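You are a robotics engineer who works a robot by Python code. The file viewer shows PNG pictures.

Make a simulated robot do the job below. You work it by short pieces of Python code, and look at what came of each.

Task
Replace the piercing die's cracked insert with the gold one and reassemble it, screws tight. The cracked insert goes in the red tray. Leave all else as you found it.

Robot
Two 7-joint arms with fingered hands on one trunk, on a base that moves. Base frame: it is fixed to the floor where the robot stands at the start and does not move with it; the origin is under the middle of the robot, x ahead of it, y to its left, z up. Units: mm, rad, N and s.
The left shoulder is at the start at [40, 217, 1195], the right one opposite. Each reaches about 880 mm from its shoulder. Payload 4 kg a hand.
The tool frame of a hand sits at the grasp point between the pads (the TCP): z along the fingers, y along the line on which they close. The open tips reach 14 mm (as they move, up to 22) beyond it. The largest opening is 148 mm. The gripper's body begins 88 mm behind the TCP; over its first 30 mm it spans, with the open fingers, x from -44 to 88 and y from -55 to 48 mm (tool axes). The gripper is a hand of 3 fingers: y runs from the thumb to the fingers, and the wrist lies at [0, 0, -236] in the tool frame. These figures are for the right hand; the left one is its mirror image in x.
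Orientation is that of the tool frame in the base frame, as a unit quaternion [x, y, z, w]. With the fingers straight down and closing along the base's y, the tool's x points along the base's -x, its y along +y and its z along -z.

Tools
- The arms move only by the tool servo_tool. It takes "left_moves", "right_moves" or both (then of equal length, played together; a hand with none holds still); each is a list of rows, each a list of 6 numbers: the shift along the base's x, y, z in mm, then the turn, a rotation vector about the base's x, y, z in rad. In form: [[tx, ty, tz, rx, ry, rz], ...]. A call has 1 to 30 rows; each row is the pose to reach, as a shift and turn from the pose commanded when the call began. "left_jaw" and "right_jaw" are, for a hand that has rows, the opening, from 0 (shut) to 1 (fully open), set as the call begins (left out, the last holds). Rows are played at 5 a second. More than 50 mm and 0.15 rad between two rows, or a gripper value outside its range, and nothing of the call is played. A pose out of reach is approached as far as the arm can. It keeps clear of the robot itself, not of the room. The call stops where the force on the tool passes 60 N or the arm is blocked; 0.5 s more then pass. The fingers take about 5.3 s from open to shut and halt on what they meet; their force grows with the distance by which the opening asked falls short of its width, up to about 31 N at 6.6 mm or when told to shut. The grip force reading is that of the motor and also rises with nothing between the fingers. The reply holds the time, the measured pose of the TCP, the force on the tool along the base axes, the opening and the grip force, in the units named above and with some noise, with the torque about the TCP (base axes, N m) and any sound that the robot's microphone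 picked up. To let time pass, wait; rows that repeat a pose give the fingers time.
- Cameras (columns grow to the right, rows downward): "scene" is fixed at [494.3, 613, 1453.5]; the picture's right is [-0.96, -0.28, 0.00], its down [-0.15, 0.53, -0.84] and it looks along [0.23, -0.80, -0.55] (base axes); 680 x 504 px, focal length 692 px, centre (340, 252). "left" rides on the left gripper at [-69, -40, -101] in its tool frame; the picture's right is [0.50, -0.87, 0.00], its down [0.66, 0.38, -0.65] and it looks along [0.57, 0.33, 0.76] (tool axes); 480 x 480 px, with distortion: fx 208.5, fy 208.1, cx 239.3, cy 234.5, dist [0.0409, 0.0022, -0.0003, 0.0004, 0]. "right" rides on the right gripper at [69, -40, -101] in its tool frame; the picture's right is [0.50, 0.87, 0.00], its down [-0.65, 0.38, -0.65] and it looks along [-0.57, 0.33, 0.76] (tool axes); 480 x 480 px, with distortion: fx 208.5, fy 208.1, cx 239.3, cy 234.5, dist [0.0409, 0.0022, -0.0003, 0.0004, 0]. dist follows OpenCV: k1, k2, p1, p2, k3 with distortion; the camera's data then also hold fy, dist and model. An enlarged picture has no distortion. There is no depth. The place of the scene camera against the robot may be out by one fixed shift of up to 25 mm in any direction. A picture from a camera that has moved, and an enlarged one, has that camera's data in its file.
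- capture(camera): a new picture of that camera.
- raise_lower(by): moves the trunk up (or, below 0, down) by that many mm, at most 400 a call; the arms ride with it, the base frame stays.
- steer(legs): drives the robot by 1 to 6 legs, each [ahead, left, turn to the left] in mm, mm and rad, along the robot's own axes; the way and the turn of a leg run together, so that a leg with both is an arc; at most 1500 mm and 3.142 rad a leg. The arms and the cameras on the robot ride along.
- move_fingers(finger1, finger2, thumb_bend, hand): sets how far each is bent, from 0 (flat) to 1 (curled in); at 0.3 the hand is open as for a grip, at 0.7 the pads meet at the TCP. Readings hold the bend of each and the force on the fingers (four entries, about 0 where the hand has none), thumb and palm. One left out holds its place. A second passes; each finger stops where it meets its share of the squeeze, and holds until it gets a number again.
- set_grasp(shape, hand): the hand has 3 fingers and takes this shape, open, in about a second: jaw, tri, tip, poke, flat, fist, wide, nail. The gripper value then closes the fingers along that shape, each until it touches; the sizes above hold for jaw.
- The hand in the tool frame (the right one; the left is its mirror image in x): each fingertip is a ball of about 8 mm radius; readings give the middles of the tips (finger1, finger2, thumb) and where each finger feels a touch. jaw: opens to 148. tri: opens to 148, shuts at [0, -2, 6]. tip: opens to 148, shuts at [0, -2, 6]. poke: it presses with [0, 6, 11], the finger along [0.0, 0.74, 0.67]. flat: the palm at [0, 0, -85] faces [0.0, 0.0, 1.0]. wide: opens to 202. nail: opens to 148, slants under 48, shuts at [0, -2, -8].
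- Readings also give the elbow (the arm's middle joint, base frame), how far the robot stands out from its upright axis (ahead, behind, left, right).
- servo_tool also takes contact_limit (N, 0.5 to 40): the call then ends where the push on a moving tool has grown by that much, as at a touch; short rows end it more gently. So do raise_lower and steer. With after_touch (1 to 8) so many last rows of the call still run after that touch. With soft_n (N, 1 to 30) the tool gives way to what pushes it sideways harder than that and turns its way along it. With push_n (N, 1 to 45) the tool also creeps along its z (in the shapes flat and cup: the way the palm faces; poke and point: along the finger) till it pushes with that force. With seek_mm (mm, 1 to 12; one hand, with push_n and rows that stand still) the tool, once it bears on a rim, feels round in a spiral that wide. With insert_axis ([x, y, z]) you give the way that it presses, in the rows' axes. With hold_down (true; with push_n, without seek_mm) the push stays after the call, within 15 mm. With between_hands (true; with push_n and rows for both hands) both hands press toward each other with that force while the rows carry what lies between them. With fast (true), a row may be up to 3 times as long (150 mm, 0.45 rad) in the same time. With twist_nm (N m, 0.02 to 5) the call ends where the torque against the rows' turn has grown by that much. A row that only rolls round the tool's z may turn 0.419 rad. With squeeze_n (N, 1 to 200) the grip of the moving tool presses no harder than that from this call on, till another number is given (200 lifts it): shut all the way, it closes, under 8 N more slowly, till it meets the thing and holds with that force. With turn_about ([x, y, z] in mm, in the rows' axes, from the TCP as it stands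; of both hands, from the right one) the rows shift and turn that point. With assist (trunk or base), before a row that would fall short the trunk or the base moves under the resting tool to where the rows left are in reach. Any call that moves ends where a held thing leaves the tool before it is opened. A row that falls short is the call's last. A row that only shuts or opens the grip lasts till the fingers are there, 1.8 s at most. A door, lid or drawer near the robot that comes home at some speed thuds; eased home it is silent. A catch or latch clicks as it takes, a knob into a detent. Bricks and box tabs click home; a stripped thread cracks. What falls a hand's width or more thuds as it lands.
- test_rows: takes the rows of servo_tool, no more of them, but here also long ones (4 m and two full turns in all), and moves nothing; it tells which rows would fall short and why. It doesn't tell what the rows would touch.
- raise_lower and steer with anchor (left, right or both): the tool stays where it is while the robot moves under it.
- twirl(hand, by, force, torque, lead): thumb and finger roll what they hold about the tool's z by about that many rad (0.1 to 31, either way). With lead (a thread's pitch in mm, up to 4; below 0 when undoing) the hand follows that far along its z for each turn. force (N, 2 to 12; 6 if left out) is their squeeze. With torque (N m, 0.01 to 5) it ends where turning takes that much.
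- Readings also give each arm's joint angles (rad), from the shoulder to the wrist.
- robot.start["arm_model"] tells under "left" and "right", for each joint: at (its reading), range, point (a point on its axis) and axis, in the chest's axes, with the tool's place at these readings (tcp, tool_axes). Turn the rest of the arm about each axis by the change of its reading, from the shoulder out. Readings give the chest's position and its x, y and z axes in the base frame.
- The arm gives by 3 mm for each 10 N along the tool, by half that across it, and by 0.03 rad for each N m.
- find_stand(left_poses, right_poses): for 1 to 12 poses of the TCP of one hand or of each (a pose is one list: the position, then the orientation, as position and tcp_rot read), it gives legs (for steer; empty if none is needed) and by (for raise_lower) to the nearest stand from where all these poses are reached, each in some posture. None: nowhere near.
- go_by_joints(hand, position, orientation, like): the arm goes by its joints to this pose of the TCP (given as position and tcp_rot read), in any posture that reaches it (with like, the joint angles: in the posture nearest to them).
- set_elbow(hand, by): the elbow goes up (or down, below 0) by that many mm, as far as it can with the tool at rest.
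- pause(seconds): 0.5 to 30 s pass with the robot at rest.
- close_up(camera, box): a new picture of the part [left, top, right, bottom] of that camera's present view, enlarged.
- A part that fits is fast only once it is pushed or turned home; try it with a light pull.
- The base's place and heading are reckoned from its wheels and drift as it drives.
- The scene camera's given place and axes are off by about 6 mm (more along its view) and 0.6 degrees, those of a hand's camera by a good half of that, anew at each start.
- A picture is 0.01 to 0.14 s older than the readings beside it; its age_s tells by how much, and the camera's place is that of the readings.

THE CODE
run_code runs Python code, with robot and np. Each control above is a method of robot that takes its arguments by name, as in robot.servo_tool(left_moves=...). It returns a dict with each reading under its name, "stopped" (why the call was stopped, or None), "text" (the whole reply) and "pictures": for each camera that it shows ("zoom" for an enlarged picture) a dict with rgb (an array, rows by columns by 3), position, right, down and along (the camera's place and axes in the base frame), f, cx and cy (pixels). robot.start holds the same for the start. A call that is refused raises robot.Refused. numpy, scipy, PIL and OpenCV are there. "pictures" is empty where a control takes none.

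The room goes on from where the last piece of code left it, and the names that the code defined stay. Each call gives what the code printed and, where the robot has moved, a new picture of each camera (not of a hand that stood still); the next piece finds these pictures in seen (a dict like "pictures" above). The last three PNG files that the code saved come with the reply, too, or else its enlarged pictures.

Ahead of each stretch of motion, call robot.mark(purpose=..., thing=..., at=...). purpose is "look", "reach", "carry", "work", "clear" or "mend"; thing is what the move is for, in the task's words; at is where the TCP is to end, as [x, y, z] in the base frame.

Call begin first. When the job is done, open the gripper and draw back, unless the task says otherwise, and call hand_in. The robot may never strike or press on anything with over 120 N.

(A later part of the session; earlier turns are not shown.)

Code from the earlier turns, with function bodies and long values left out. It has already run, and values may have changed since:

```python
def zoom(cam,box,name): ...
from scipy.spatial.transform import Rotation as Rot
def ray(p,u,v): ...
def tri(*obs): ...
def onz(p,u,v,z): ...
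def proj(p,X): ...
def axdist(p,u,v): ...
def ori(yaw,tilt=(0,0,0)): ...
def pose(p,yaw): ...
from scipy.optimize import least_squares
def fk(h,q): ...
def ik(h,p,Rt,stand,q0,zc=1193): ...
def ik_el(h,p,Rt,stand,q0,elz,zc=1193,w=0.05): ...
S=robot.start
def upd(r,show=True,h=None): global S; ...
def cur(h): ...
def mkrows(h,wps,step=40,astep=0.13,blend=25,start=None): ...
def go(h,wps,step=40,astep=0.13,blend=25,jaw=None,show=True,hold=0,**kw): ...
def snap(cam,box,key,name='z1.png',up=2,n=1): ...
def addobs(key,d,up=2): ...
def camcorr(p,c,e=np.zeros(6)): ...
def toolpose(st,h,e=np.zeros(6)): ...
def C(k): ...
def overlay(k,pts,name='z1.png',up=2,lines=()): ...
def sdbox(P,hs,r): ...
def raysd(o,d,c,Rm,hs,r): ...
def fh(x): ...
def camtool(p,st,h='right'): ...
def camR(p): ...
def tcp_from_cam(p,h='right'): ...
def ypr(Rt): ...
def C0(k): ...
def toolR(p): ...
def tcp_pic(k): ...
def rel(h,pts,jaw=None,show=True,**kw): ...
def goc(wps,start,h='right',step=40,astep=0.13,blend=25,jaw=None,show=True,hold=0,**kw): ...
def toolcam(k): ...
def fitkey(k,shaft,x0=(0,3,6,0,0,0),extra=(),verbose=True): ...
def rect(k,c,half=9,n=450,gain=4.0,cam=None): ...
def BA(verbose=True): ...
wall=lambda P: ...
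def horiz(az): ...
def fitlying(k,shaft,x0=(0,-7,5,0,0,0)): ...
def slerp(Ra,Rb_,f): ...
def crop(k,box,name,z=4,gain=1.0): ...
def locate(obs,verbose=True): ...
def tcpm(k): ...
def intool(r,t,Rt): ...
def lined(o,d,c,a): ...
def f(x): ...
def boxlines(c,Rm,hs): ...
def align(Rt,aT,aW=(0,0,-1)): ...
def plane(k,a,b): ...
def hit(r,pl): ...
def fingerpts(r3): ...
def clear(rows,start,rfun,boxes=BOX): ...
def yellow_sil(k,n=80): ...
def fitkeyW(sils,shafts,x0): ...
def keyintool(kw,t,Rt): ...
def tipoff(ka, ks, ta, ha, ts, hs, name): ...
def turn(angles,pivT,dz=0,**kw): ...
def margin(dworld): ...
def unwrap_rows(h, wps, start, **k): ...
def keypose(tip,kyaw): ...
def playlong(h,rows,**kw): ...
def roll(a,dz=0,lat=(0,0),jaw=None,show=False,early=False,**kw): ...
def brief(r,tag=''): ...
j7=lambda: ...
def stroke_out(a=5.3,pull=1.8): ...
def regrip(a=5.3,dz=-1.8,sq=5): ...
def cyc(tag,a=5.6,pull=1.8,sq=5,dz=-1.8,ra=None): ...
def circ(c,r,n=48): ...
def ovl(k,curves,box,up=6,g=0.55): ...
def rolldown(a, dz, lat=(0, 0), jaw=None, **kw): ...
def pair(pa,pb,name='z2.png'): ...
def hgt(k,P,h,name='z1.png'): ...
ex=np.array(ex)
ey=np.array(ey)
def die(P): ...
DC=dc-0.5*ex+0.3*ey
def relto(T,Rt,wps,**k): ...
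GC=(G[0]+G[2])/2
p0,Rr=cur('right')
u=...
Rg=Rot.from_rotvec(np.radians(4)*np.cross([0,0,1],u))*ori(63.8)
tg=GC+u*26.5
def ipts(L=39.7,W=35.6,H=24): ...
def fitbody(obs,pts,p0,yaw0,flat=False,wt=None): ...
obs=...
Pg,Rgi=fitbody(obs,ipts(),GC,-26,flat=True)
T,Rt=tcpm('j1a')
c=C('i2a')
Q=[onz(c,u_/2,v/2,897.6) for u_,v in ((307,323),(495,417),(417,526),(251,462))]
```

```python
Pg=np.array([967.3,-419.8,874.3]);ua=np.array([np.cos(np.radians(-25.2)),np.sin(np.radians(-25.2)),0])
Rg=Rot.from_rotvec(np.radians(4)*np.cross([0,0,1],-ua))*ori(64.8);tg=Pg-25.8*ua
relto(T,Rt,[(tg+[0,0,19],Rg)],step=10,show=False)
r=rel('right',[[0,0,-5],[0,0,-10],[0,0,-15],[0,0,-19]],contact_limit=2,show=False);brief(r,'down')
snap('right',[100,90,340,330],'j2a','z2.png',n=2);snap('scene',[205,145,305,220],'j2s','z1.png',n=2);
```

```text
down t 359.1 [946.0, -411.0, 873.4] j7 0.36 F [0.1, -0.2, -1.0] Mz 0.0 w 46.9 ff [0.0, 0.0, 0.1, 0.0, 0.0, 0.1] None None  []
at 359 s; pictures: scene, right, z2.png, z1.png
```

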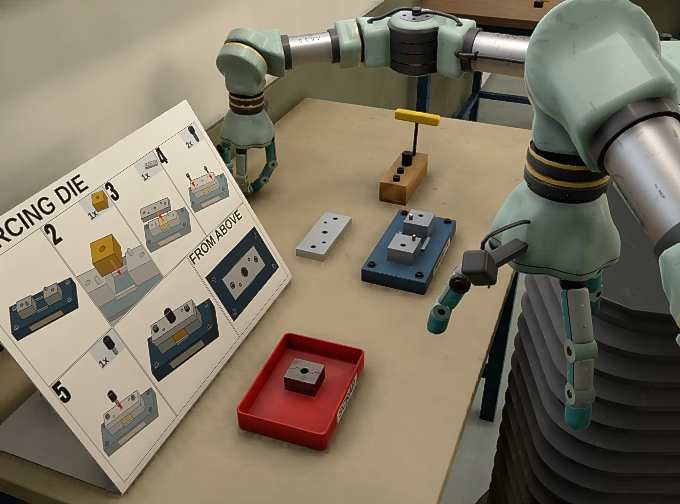

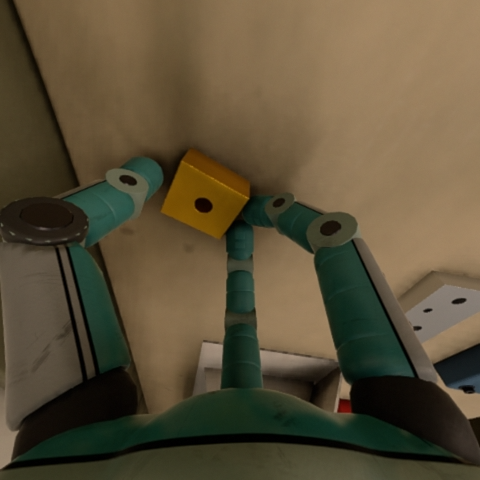

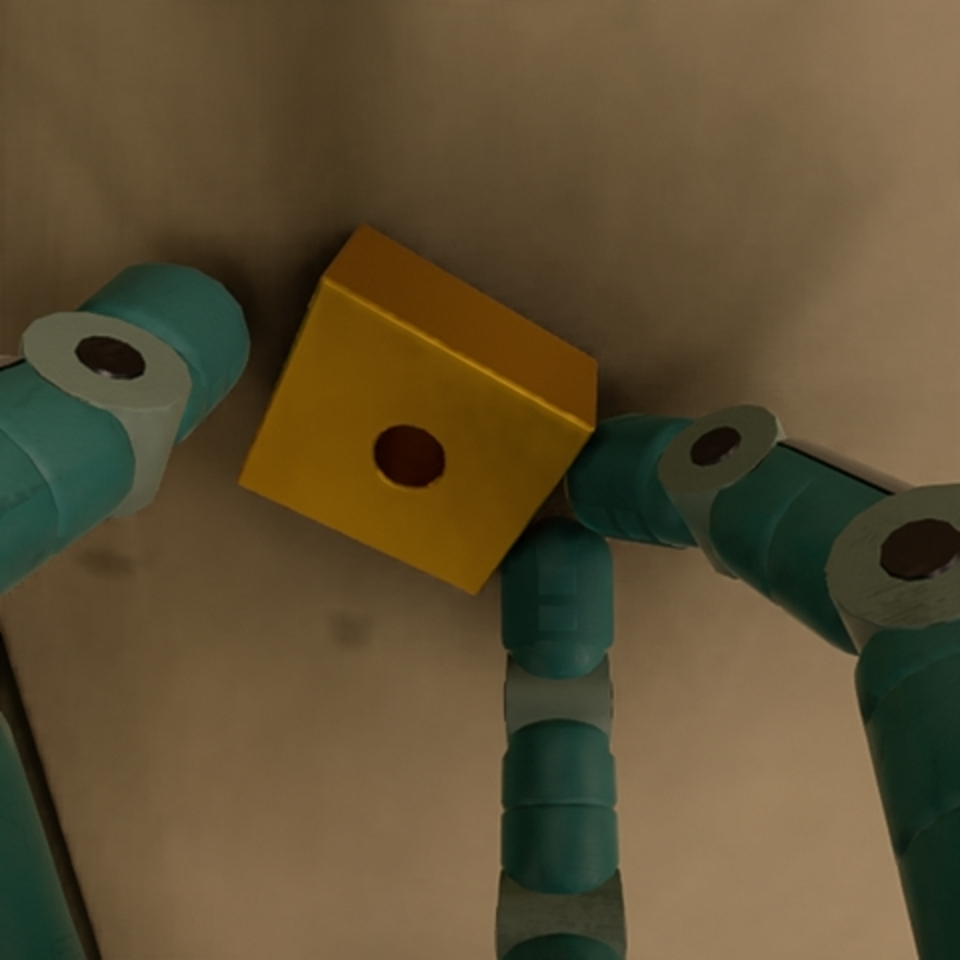

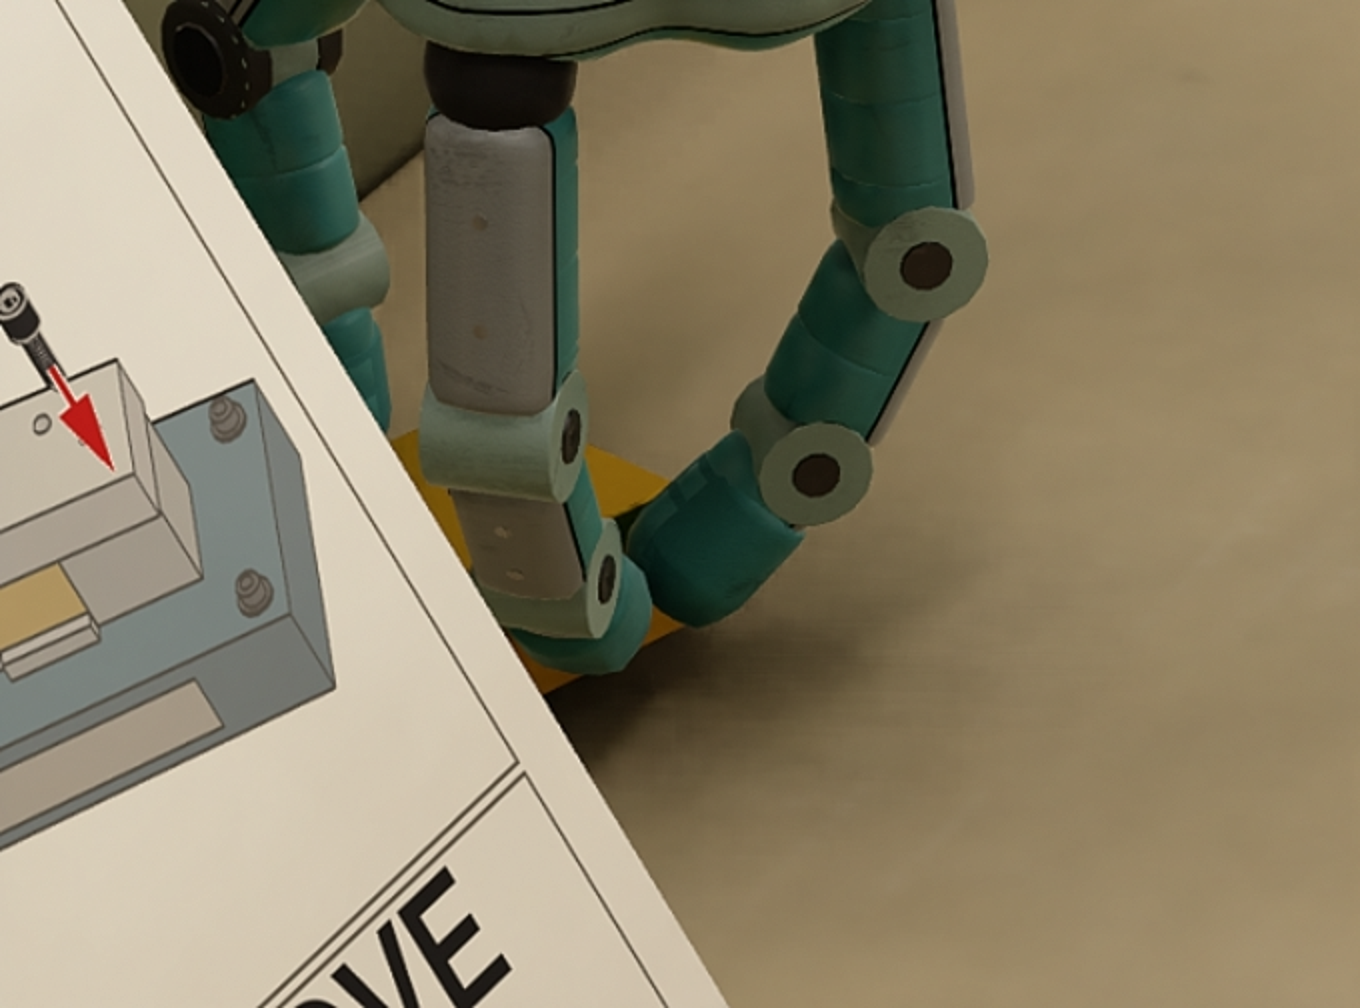

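```python
IP=ipts(39.4,35.0,24)
Pi,Ri=fitbody({'j2a':{'h':(409,457),'tc':(324,275),'tf':(238,483),'fc':(596,429),'ff':(475,596),'tcb':(363,223),'fcb':(599,363)}},IP,Pg,-25,flat=True)
T,Rt=tcpm('j2a');o=Ri.inv().apply(T-Pi);print(o,ypr(Rt))
sh=Ri.apply([-22.5-o[0],-o[1],0]);print(sh)
r=rel('right',[list(sh)],squeeze_n=18,show=False);brief(r,'touch')
upd(robot.move_fingers(finger1=0.72,finger2=0.72,thumb_bend=0.66,hand='right'),h='right')
snap('right',[100,90,340,330],'j3a','z2.png',n=2);
```

```text
body [ 967.49 -420.71  873.69] tilt xy [ 0. -0.] yaw -25.97 res 6.4
[-24.61  -0.14  -0.66] [64.89 -3.42 -1.61]
[ 1.96 -0.79 -0.  ]
touch t 359.8 [948.5, -411.1, 873.4] j7 0.342 F [-0.8, 0.0, 0.5] Mz 0.02 w 47.5 ff [0.7, 0.2, 0.0, 0.1, 0.0, 0.1] [[8.6, -2.1, 6.2], None, None] None  []
t 360.8 stopped: None
  right [949.7, -410.9, 872.9] ypr [64.95 -3.46 -1.6 ] F [1.1, 0.0, 2.1] M [-0.1, -0.12, 0.0] w 37.5 gf 9.0
    tips [[7.3, 5.0, 6.3], [-5.0, 4.2, 3.5], [0.6, -47.3, 11.1]] bend [0.7, 0.71, 0.56] ff [0.0, 9.1, 0.1, 0.0, 8.9, 0.0] q [1.587, 0.588, -1.689, 0.764, -2.077, 1.751, 0.347]
    {'left_mean force': [0.48, -0.04, 0.02], 'right_mean force': [0.05, -0.02, 0.8], 'right_touch': [None, [-3.4, -0.5, 5.7], [-0.1, -42.2, 8.1]]}
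at 361 s; pictures: scene, right, z2.png
```

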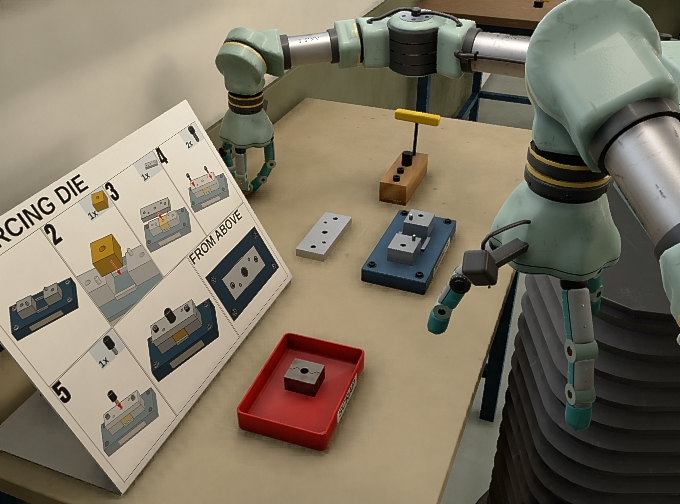

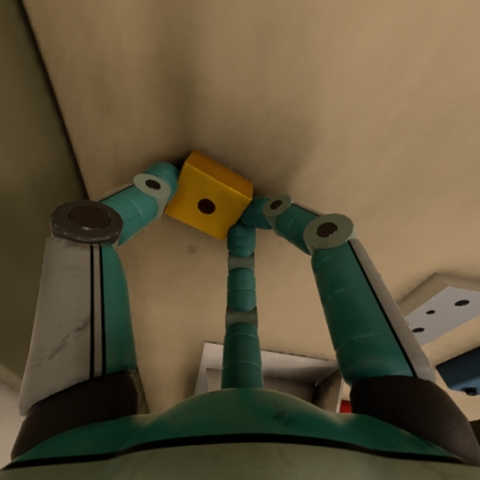

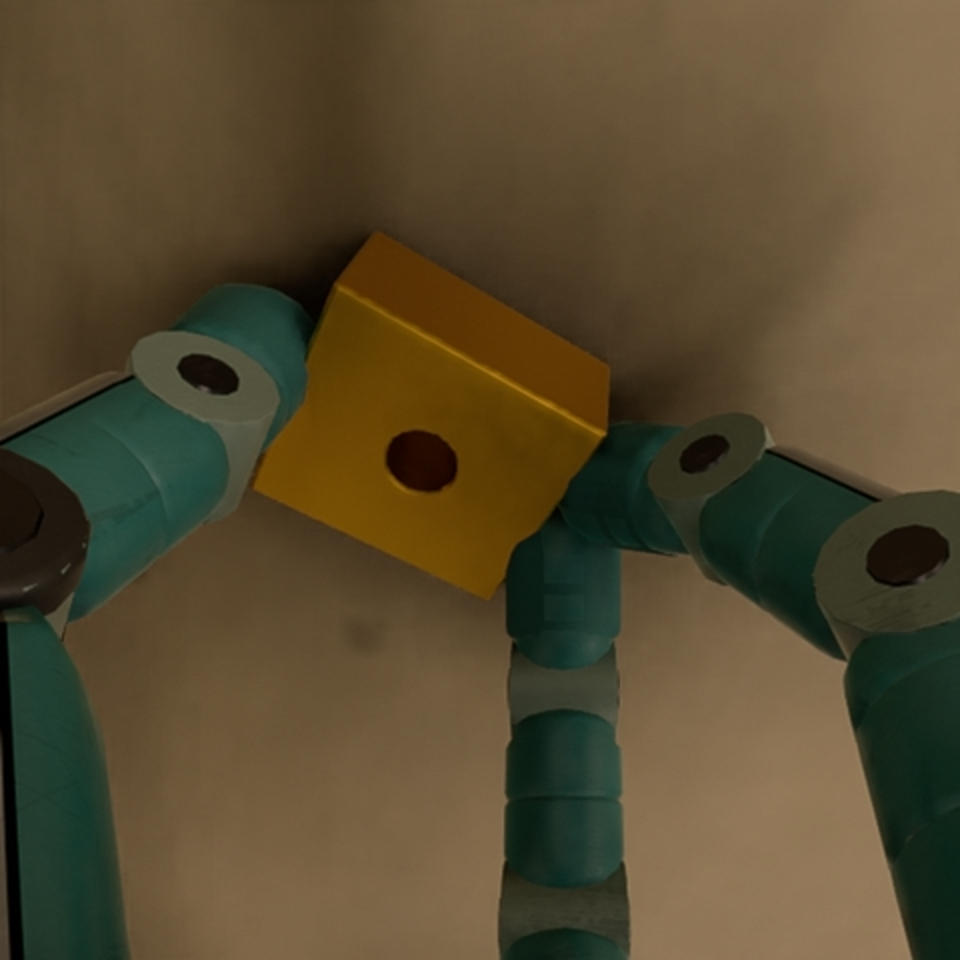

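```python
upd(robot.move_fingers(finger1=0.725,hand='right'),h='right')
snap('right',[100,90,340,330],'j4a','z1.png',n=2)
if min(S['right_finger forces'][:2])>2.5:
    robot.mark(purpose='carry',thing='gold insert: into the die',at=list(DC-21*ex+[0,0,897.5]))
    r=rel('right',[[0,0,2],[0,0,7],[0,0,12]])
    snap('right',[100,90,340,330],'j5a','z2.png',n=2);snap('scene',[205,145,305,220],'j5s','z3.png',n=2)
```

```text
t 361.7 stopped: None
  right [949.2, -410.7, 874.4] ypr [64.95 -3.46 -1.6 ] F [-1.2, 0.1, 2.2] M [-0.07, -0.09, 0.03] w 36.5 gf 14.6
    tips [[6.3, 4.0, 4.8], [-6.2, 3.8, 2.8], [0.6, -47.3, 11.1]] bend [0.7, 0.71, 0.56] ff [8.1, 9.9, 0.0, 0.0, 10.9, 0.0] q [1.585, 0.588, -1.689, 0.768, -2.077, 1.751, 0.347]
    {'left_mean force': [0.08, -0.04, -0.18], 'right_mean force': [0.62, -0.04, 2.3], 'right_touch': [[4.2, -0.2, 6.1], [-4.2, 0.2, 6.6], [-0.5, -41.7, 7.4]]}
t 363.3 stopped: None
  right [947.7, -410.8, 885.4] ypr [64.95 -3.37 -1.66] F [0.2, 0.2, -1.6] M [0.01, 0.05, 0.0] w 36.9 gf 14.3
    tips [[6.1, 2.6, 5.7], [-6.1, 2.8, 3.4], [0.1, -47.6, 10.6]] bend [0.71, 0.71, 0.56] ff [7.8, 9.5, 0.1, 0.1, 11.3, 0.0] q [1.607, 0.59, -1.696, 0.77, -2.075, 1.777, 0.335]
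    {'right_touch': [[3.6, 0.2, 5.6], [-3.7, -0.8, 7.4], [-0.5, -43.2, 7.9]], "right joints allow a turn about the tool's z of": [2.793, -3.316]}
at 363 s; pictures: scene, right, z1.png, z2.png, z3.png
```

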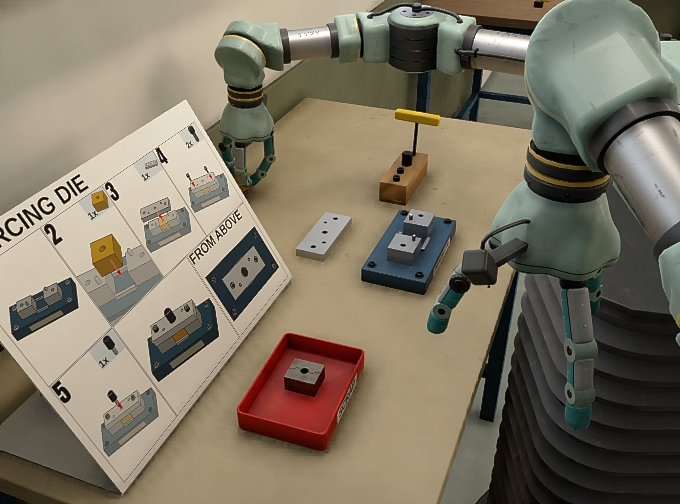

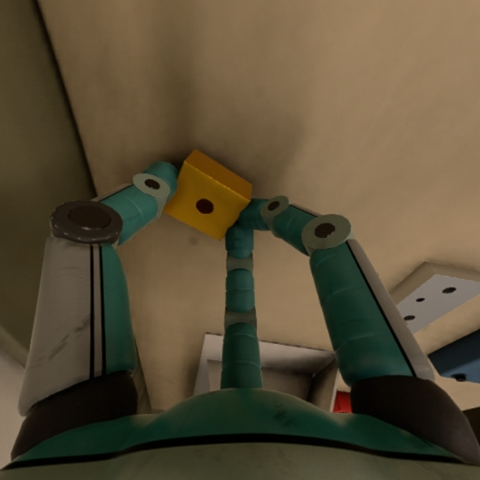

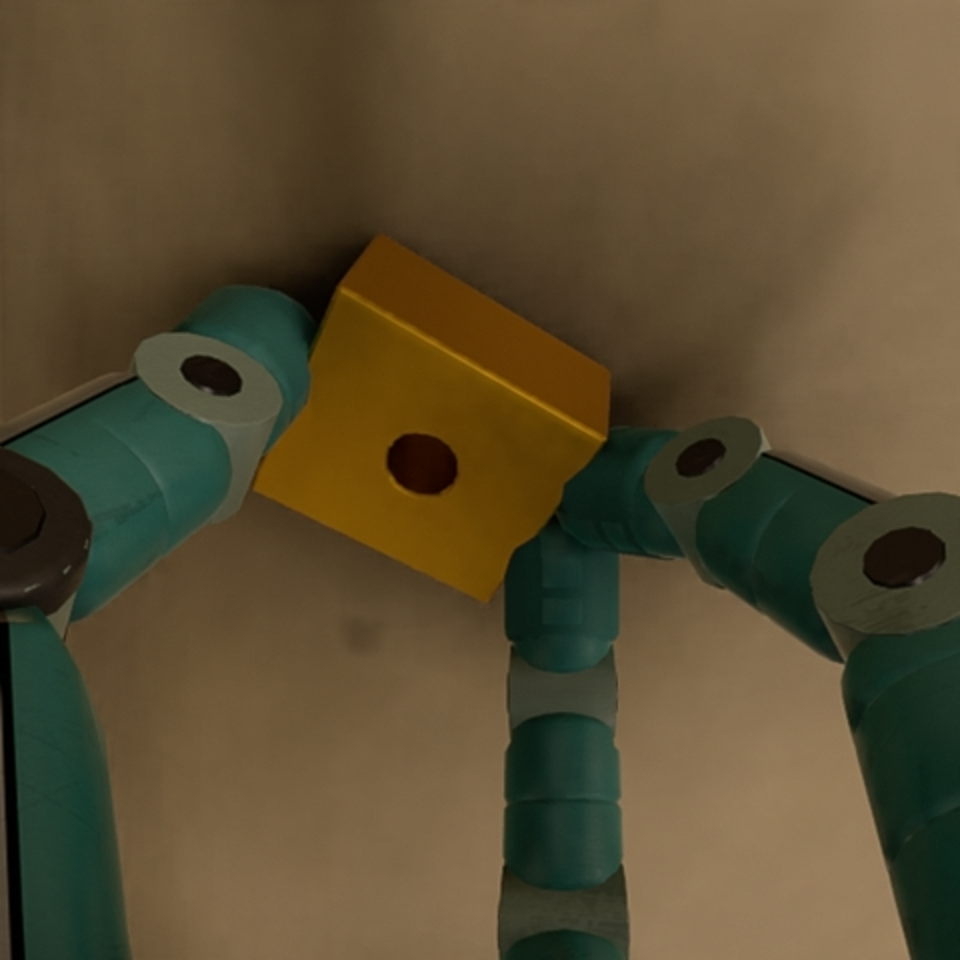

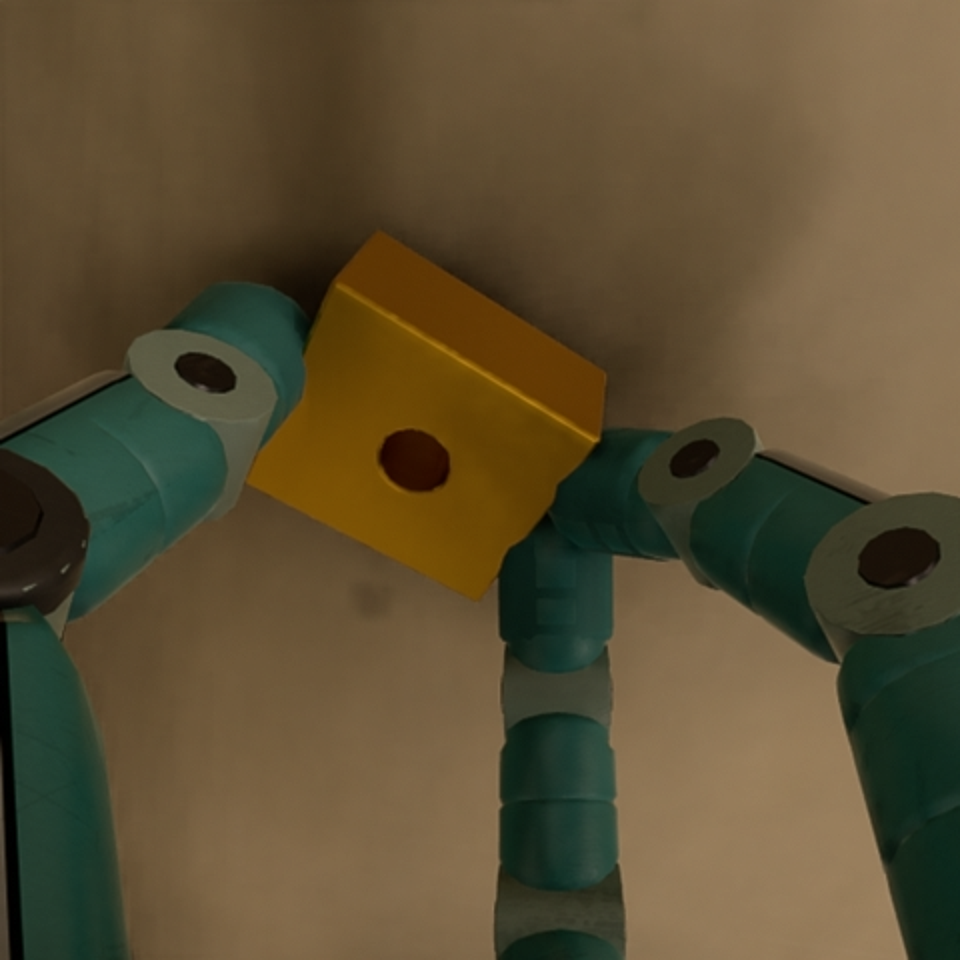

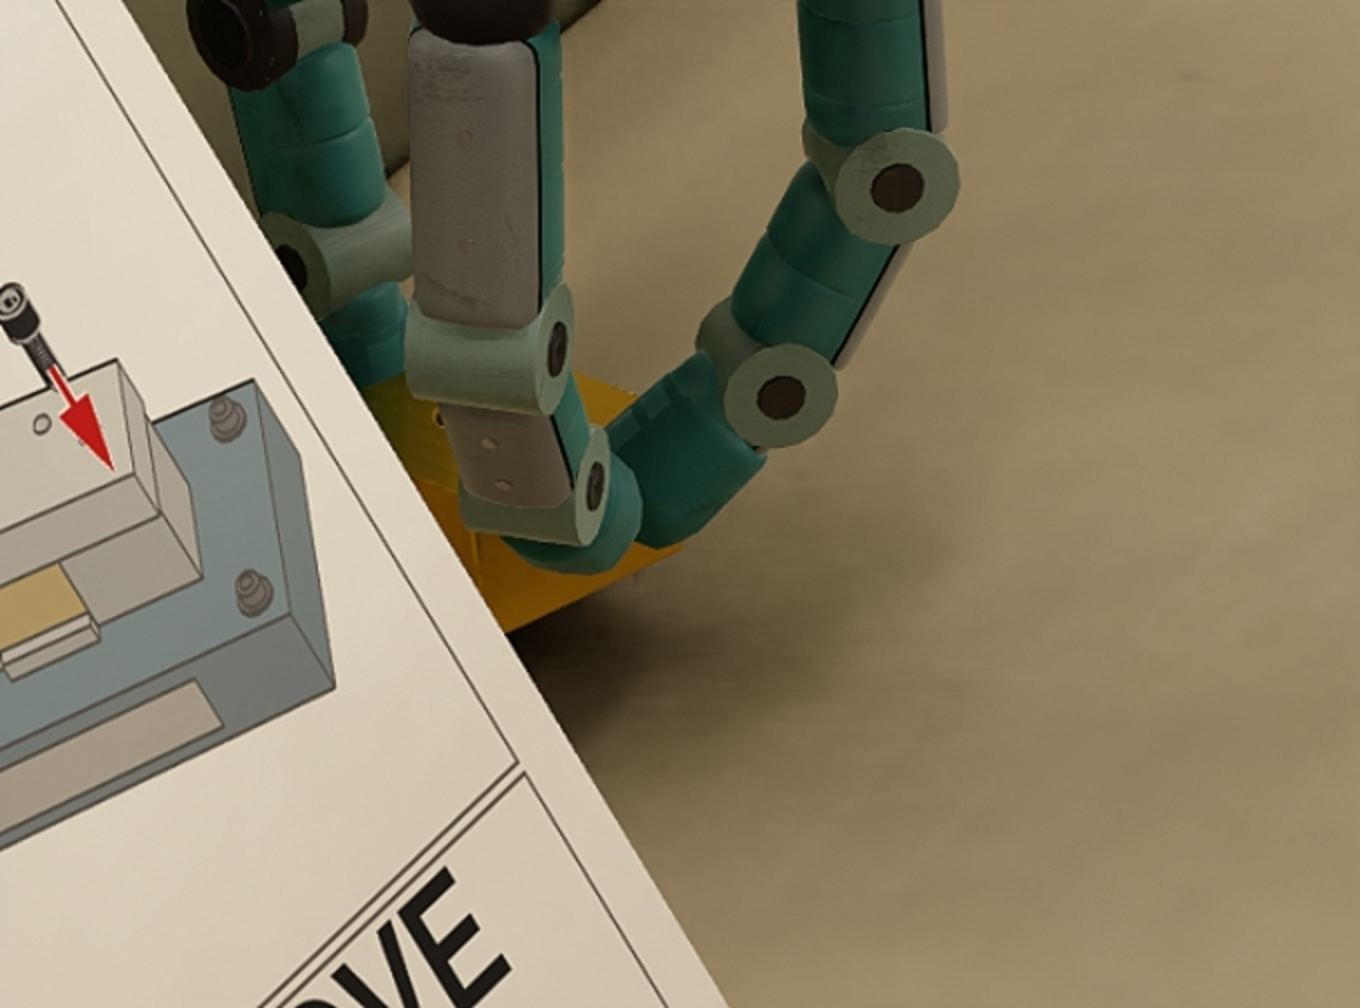

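```python
IP=ipts(39.4,35.0,23.3)
Pi0,Ri0=fitbody({'j2a':{'h':(409,457),'tc':(324,275),'tf':(238,483),'fc':(596,429),'ff':(475,596),'tcb':(363,223),'fcb':(599,363)}},IP,Pg,-25)
Pi,Ri=fitbody({'j5a':{'h':(413.5,461),'tc':(337,281),'tf':(246,483),'fc':(601,440),'ff':(479,602),'tcb':(378,229),'fcb':(608,373)}},IP,Pg,-25)
T,Rt=tcpm('j5a');iT=Rt.inv().apply(Pi-T);iR=Rt.inv()*Ri;print(iT)
def toolfor(P,Rb,bT,bR): Rt_=Rb*bR.inv();return np.array(P)-Rt_.apply(bT),Rt_
RD=Rot.from_euler('z',-6.2,degrees=True)
tg,Rg2=toolfor(DC+[0,0,904+24],RD,iT,iR);print(tg,ypr(Rg2))
relto(T,Rt,[(T+[-10,3,55],None),(tg+[0,0,20],Rg2),(tg,Rg2)],step=30,blend=16)
snap('right',[90,40,370,320],'j6a','z2.png',n=2);snap('scene',[365,175,478,259],'j6s','z1.png',n=2);
```

```text
body [ 967.44 -420.99  873.8 ] tilt xy [ 1.76 -0.2 ] yaw -25.75 res 3.5
body [ 968.26 -421.32  884.84] tilt xy [2.03 1.72] yaw -26.54 res 3.1
[ -0.03 -23.5    1.21]
[ 601.17 -289.52  926.73] [85.28 -5.93 -1.58]
t 367.7 stopped: None
  right [602.8, -288.9, 925.9] ypr [85.44 -6.01 -1.78] F [0.4, 0.5, -2.5] M [0.01, 0.06, 0.03] w 36.9 gf 14.2
    tips [[6.1, 2.6, 5.7], [-6.1, 2.8, 3.4], [0.1, -47.6, 10.6]] bend [0.71, 0.71, 0.56] ff [7.9, 9.4, 0.0, 0.1, 11.3, 0.1] q [1.686, 0.744, -1.559, 2.414, -2.199, 2.0, 1.356]
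    {'right_touch': [[3.9, -0.1, 6.1], [-3.5, -0.4, 7.4], [-0.7, -43.0, 7.8]], "right joints allow a turn about the tool's z of": [2.269, -4.538]}
at 368 s; pictures: scene, right, z2.png, z1.png
```

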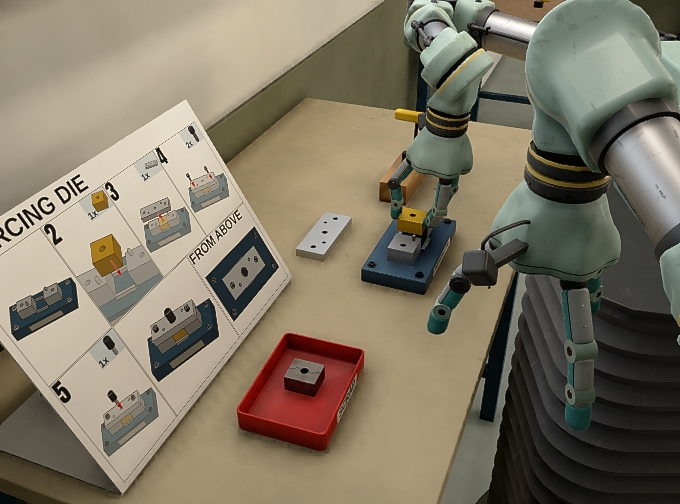

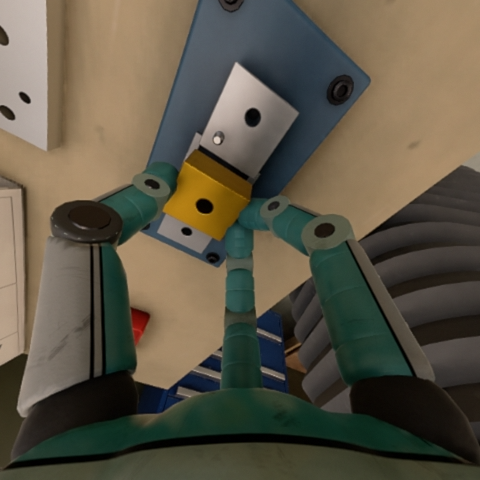

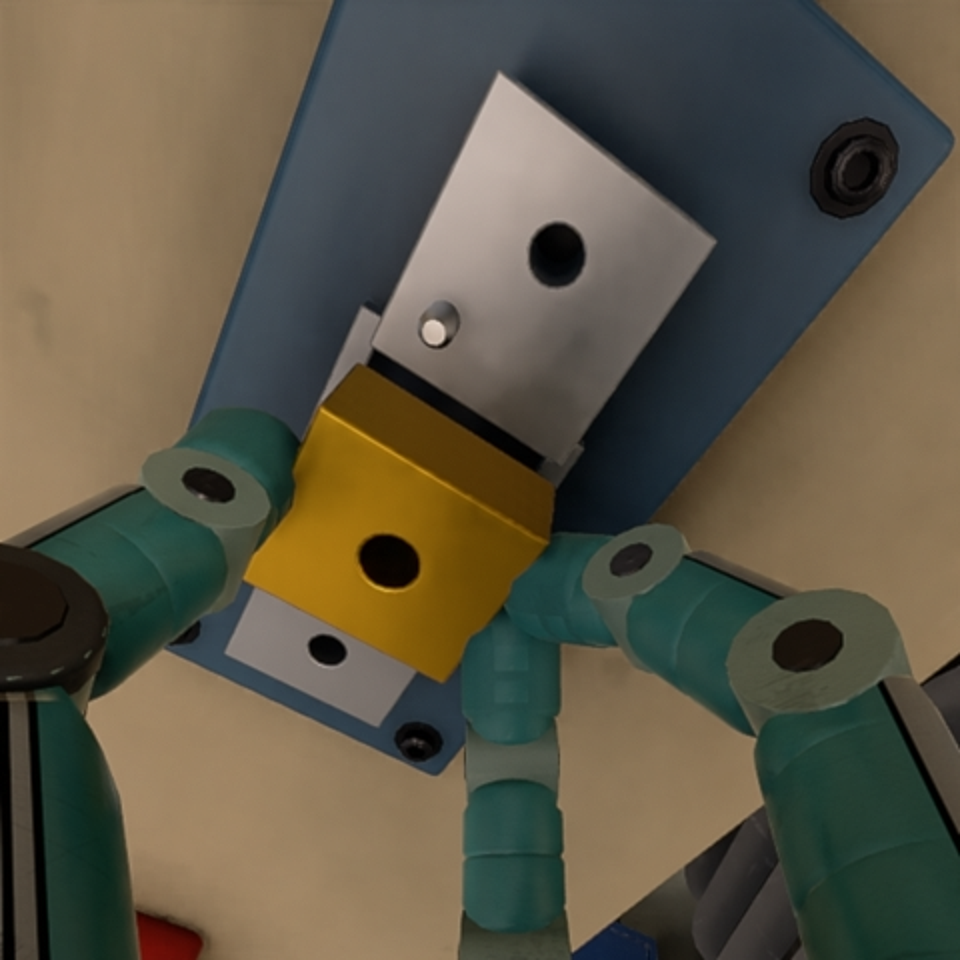

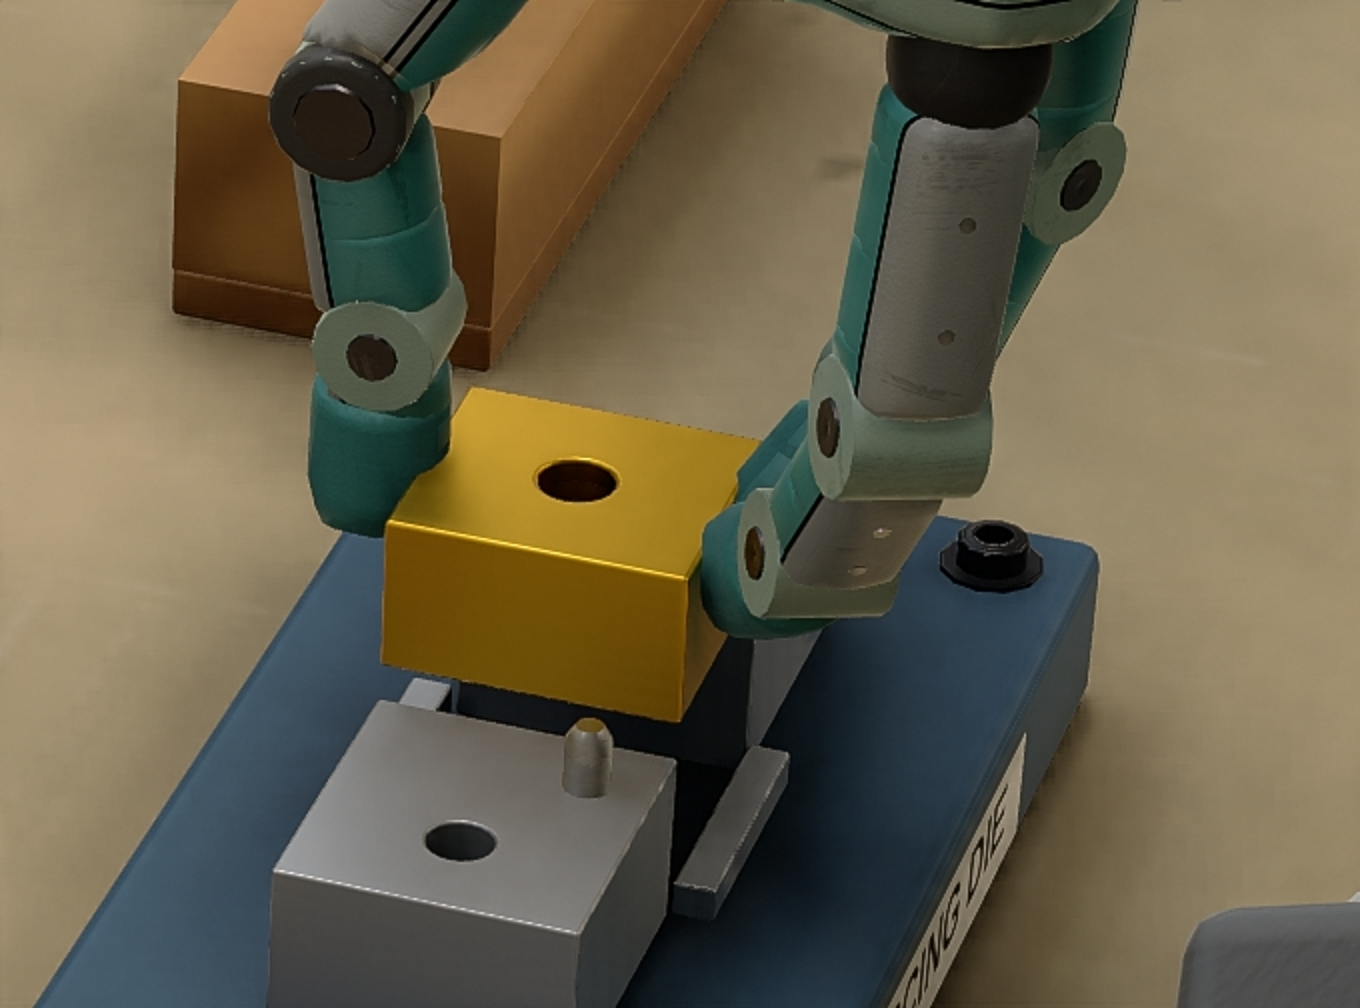

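```python
T,Rt=locate({'j6a':{'bf_fl':(499,72),'bf_fr':(717,243),'bf_nl':(371,345),'bf_nr':(559,467),'bn_nl':(225,655),'bn_nr':(378,727),'tA':(327.5,650),'tB':(556.5,255),'tdB':(434,332)}})
IP=ipts(39.4,35.2,23.8)
Pi,Ri=fitbody({'j6a':{'h':(388.5,562),'tc':(323,404),'tf':(243,581),'fc':(550,543),'ff':(444,684),'tcb':(360,361),'fcb':(556,486)},'j6s':{'h':(576.5,479),'tc':(471,387),'tf':(386,520),'ff':(686,578),'tfb':(382,663),'ffb':(680,723)}},IP,DC+[0,0,928],-6)
Pb=Pi+Ri.apply([0,0,-23.8]);print('bottom centre',RD.inv().apply(Pb-DC))
```

```text
loc e [-0.9   0.77 -0.41 -0.05  0.01 -0.03] max res 2.6
body [ 624.86 -290.56  927.29] tilt xy [-0.85  0.56] yaw -6.42 res 9.5
bottom centre [ -0.01   0.48 903.49]
at 368 s; pictures: none, as the robot has not moved
```

```python
ob={'j6a':{'h':(388.5,562),'tc':(323,404),'tf':(243,581),'fc':(550,543),'ff':(444,684),'tcb':(360,361),'fcb':(556,486)},'j6s':{'h':(576.5,479),'tc':(471,387),'tf':(386,520),'ff':(686,578),'tfb':(382,663),'ffb':(680,723)}}
def f(x):
    Rb=Rot.from_rotvec([x[3],x[4],0])*Rot.from_euler('z',x[5]);pts=ipts(*x[6:])
    return np.concatenate([proj(C(k),x[:3]+Rb.apply(pts[n]))*2-uv for k,d in ob.items() for n,uv in d.items()])
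s=least_squares(f,np.r_[Pi,0,0,-.11,39.4,35.2,23.8],x_scale=[1,1,1,.02,.02,.02,1,1,1]);x=s.x;print(x[:3],np.degrees(x[3:6]),x[6:],s.fun.round(1))
Ri=Rot.from_rotvec([x[3],x[4],0])*Rot.from_euler('z',x[5]);Pi=x[:3];IP=ipts(*x[6:]);HI=x[8]
Pb=Pi+Ri.apply([0,0,-HI]);print('bottom centre',RD.inv().apply(Pb-DC))
```

```text
[ 624.8  -290.36  926.82] [-0.83  0.61 -6.36] [39.73 36.04 21.65] [ 0.8 -0.3 -1.8 -0.6 -1.4 -1.7 -0.6 -0.4 -1.7  0.9 -0.5  0.5 -0.5  0.1  1.5  1.2  1.4 -0.9  1.1  0.5  1.7 -0.2 -0.   1.  -1.  -0.7]
bottom centre [ -0.09   0.7  905.18]
at 368 s; pictures: none, as the robot has not moved
```

```python
iT=Rt.inv().apply(Pi-T);iR=Rt.inv()*Ri
tg,Rg2=toolfor(DC+[0,0,Pi[2]],RD,iT,iR);dp=tg-T;dr=(Rg2*Rt.inv()).as_rotvec();print(dp,np.degrees(dr))
rows=[list(dp+[0,0,z])+list(dr) for z in (-2.5,-6,-10,-15,-20)]
r=rel('right',rows,contact_limit=3,show=False);brief(r,'in')
snap('right',[90,40,370,320],'j7a','z2.png',n=2);snap('scene',[365,175,478,259],'j7s','z1.png',n=2);
```

```text
[-0.21 -1.09 -0.23] [ 0.84 -0.61  0.16]
in t 369.1 [604.0, -289.8, 908.4] j7 1.381 F [-0.6, -0.2, -2.2] Mz -0.05 w 36.9 ff [7.9, 9.5, 0.1, 0.1, 11.3, 0.0] [[4.0, 0.3, 6.3], [-3.9, -1.0, 7.0], [0.2, -42.9, 8.4]] None  []
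at 369 s; pictures: scene, right, z2.png, z1.png
```

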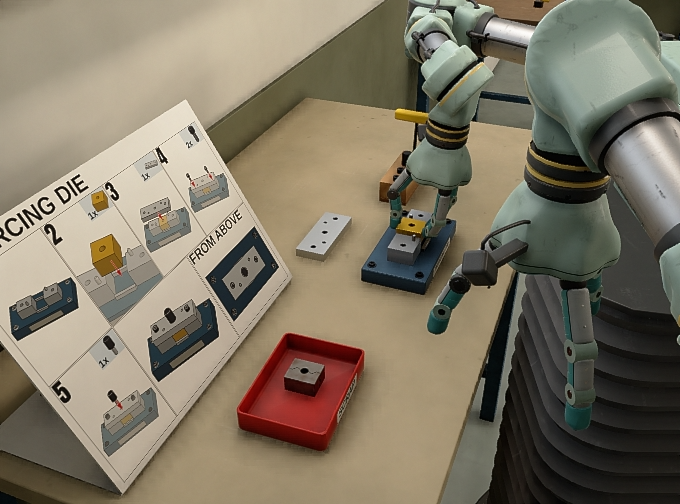

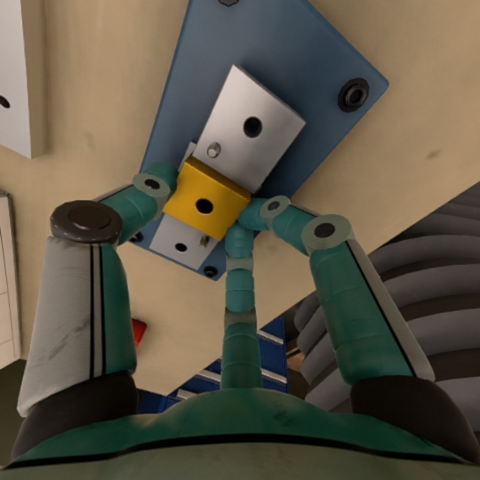

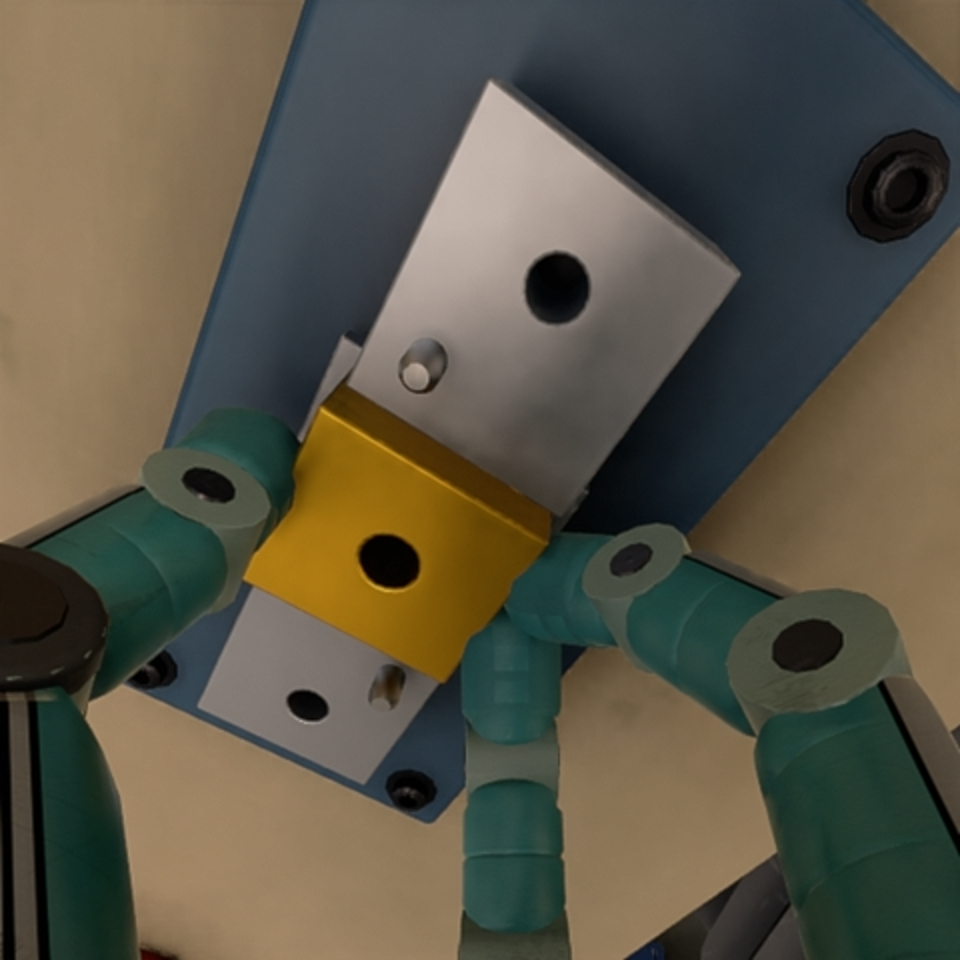

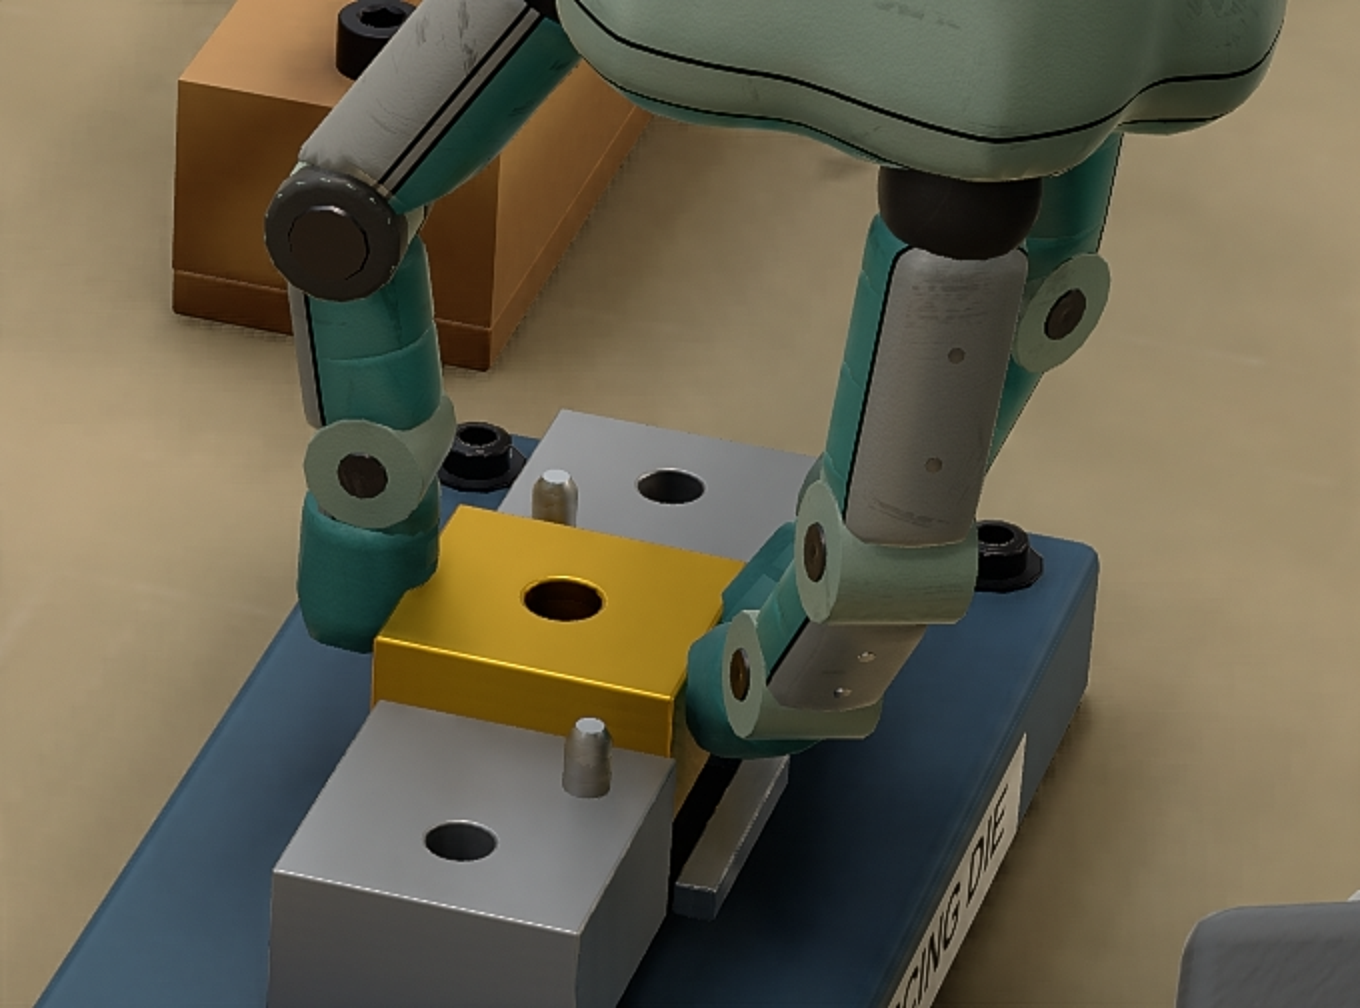

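```python
T,Rt=locate({'j7a':{'bf_fl':(491,80),'bf_fr':(741,274),'bn_nl':(198,708),'bn_nr':(365,786),'tA':(307,706),'tB':(556.5,288),'tdB':(416,376)}})
Pi,Ri=fitbody({'j7a':{'h':(388.5,562),'tc':(323,404),'tf':(243,581),'fc':(550,543),'ff':(444,684)},'j7s':{'h':(562.5,598),'tc':(459,505),'tf':(374,637),'ff':(672,699)}},IP,DC+[0,0,908],-6)
o=RD.inv().apply(Pi+Ri.apply([0,0,-HI])-DC);print(o);dp=-RD.apply([o[0],o[1]*.5,0]);dz=897.7-Pi[2]
rows=[list(dp+[0,0,z]) for z in (-2,-5,-8,dz,dz-1.5,dz-3)]
r=rel('right',rows,contact_limit=6,show=False);brief(r,'in')
snap('right',[90,40,370,320],'j8a','z2.png',n=2);snap('scene',[365,175,478,259],'j8s','z1.png',n=2);
```

```text
loc e [ 1.65 -0.61 -1.07 -0.09  0.   -0.14] max res 2.3
body [ 625.8  -291.35  908.14] tilt xy [-0.12 -0.23] yaw -6.3 res 1.6
[  1.29   0.14 886.49]
in t 371.1 [602.3, -290.0, 897.8] j7 1.393 F [0.8, 1.8, -2.1] Mz 0.04 w 37.4 ff [0.1, 8.5, 0.0, 0.0, 9.2, 0.0] [None, [-5.0, -0.7, 7.5], [0.2, -42.3, 7.5]] stopped in row 6 (right hand): the force on the tool changed by as much as was asked; the commanded pose now lies on the row's line, as far along as the tool got  []
at 371 s; pictures: scene, right, z2.png, z1.png
```

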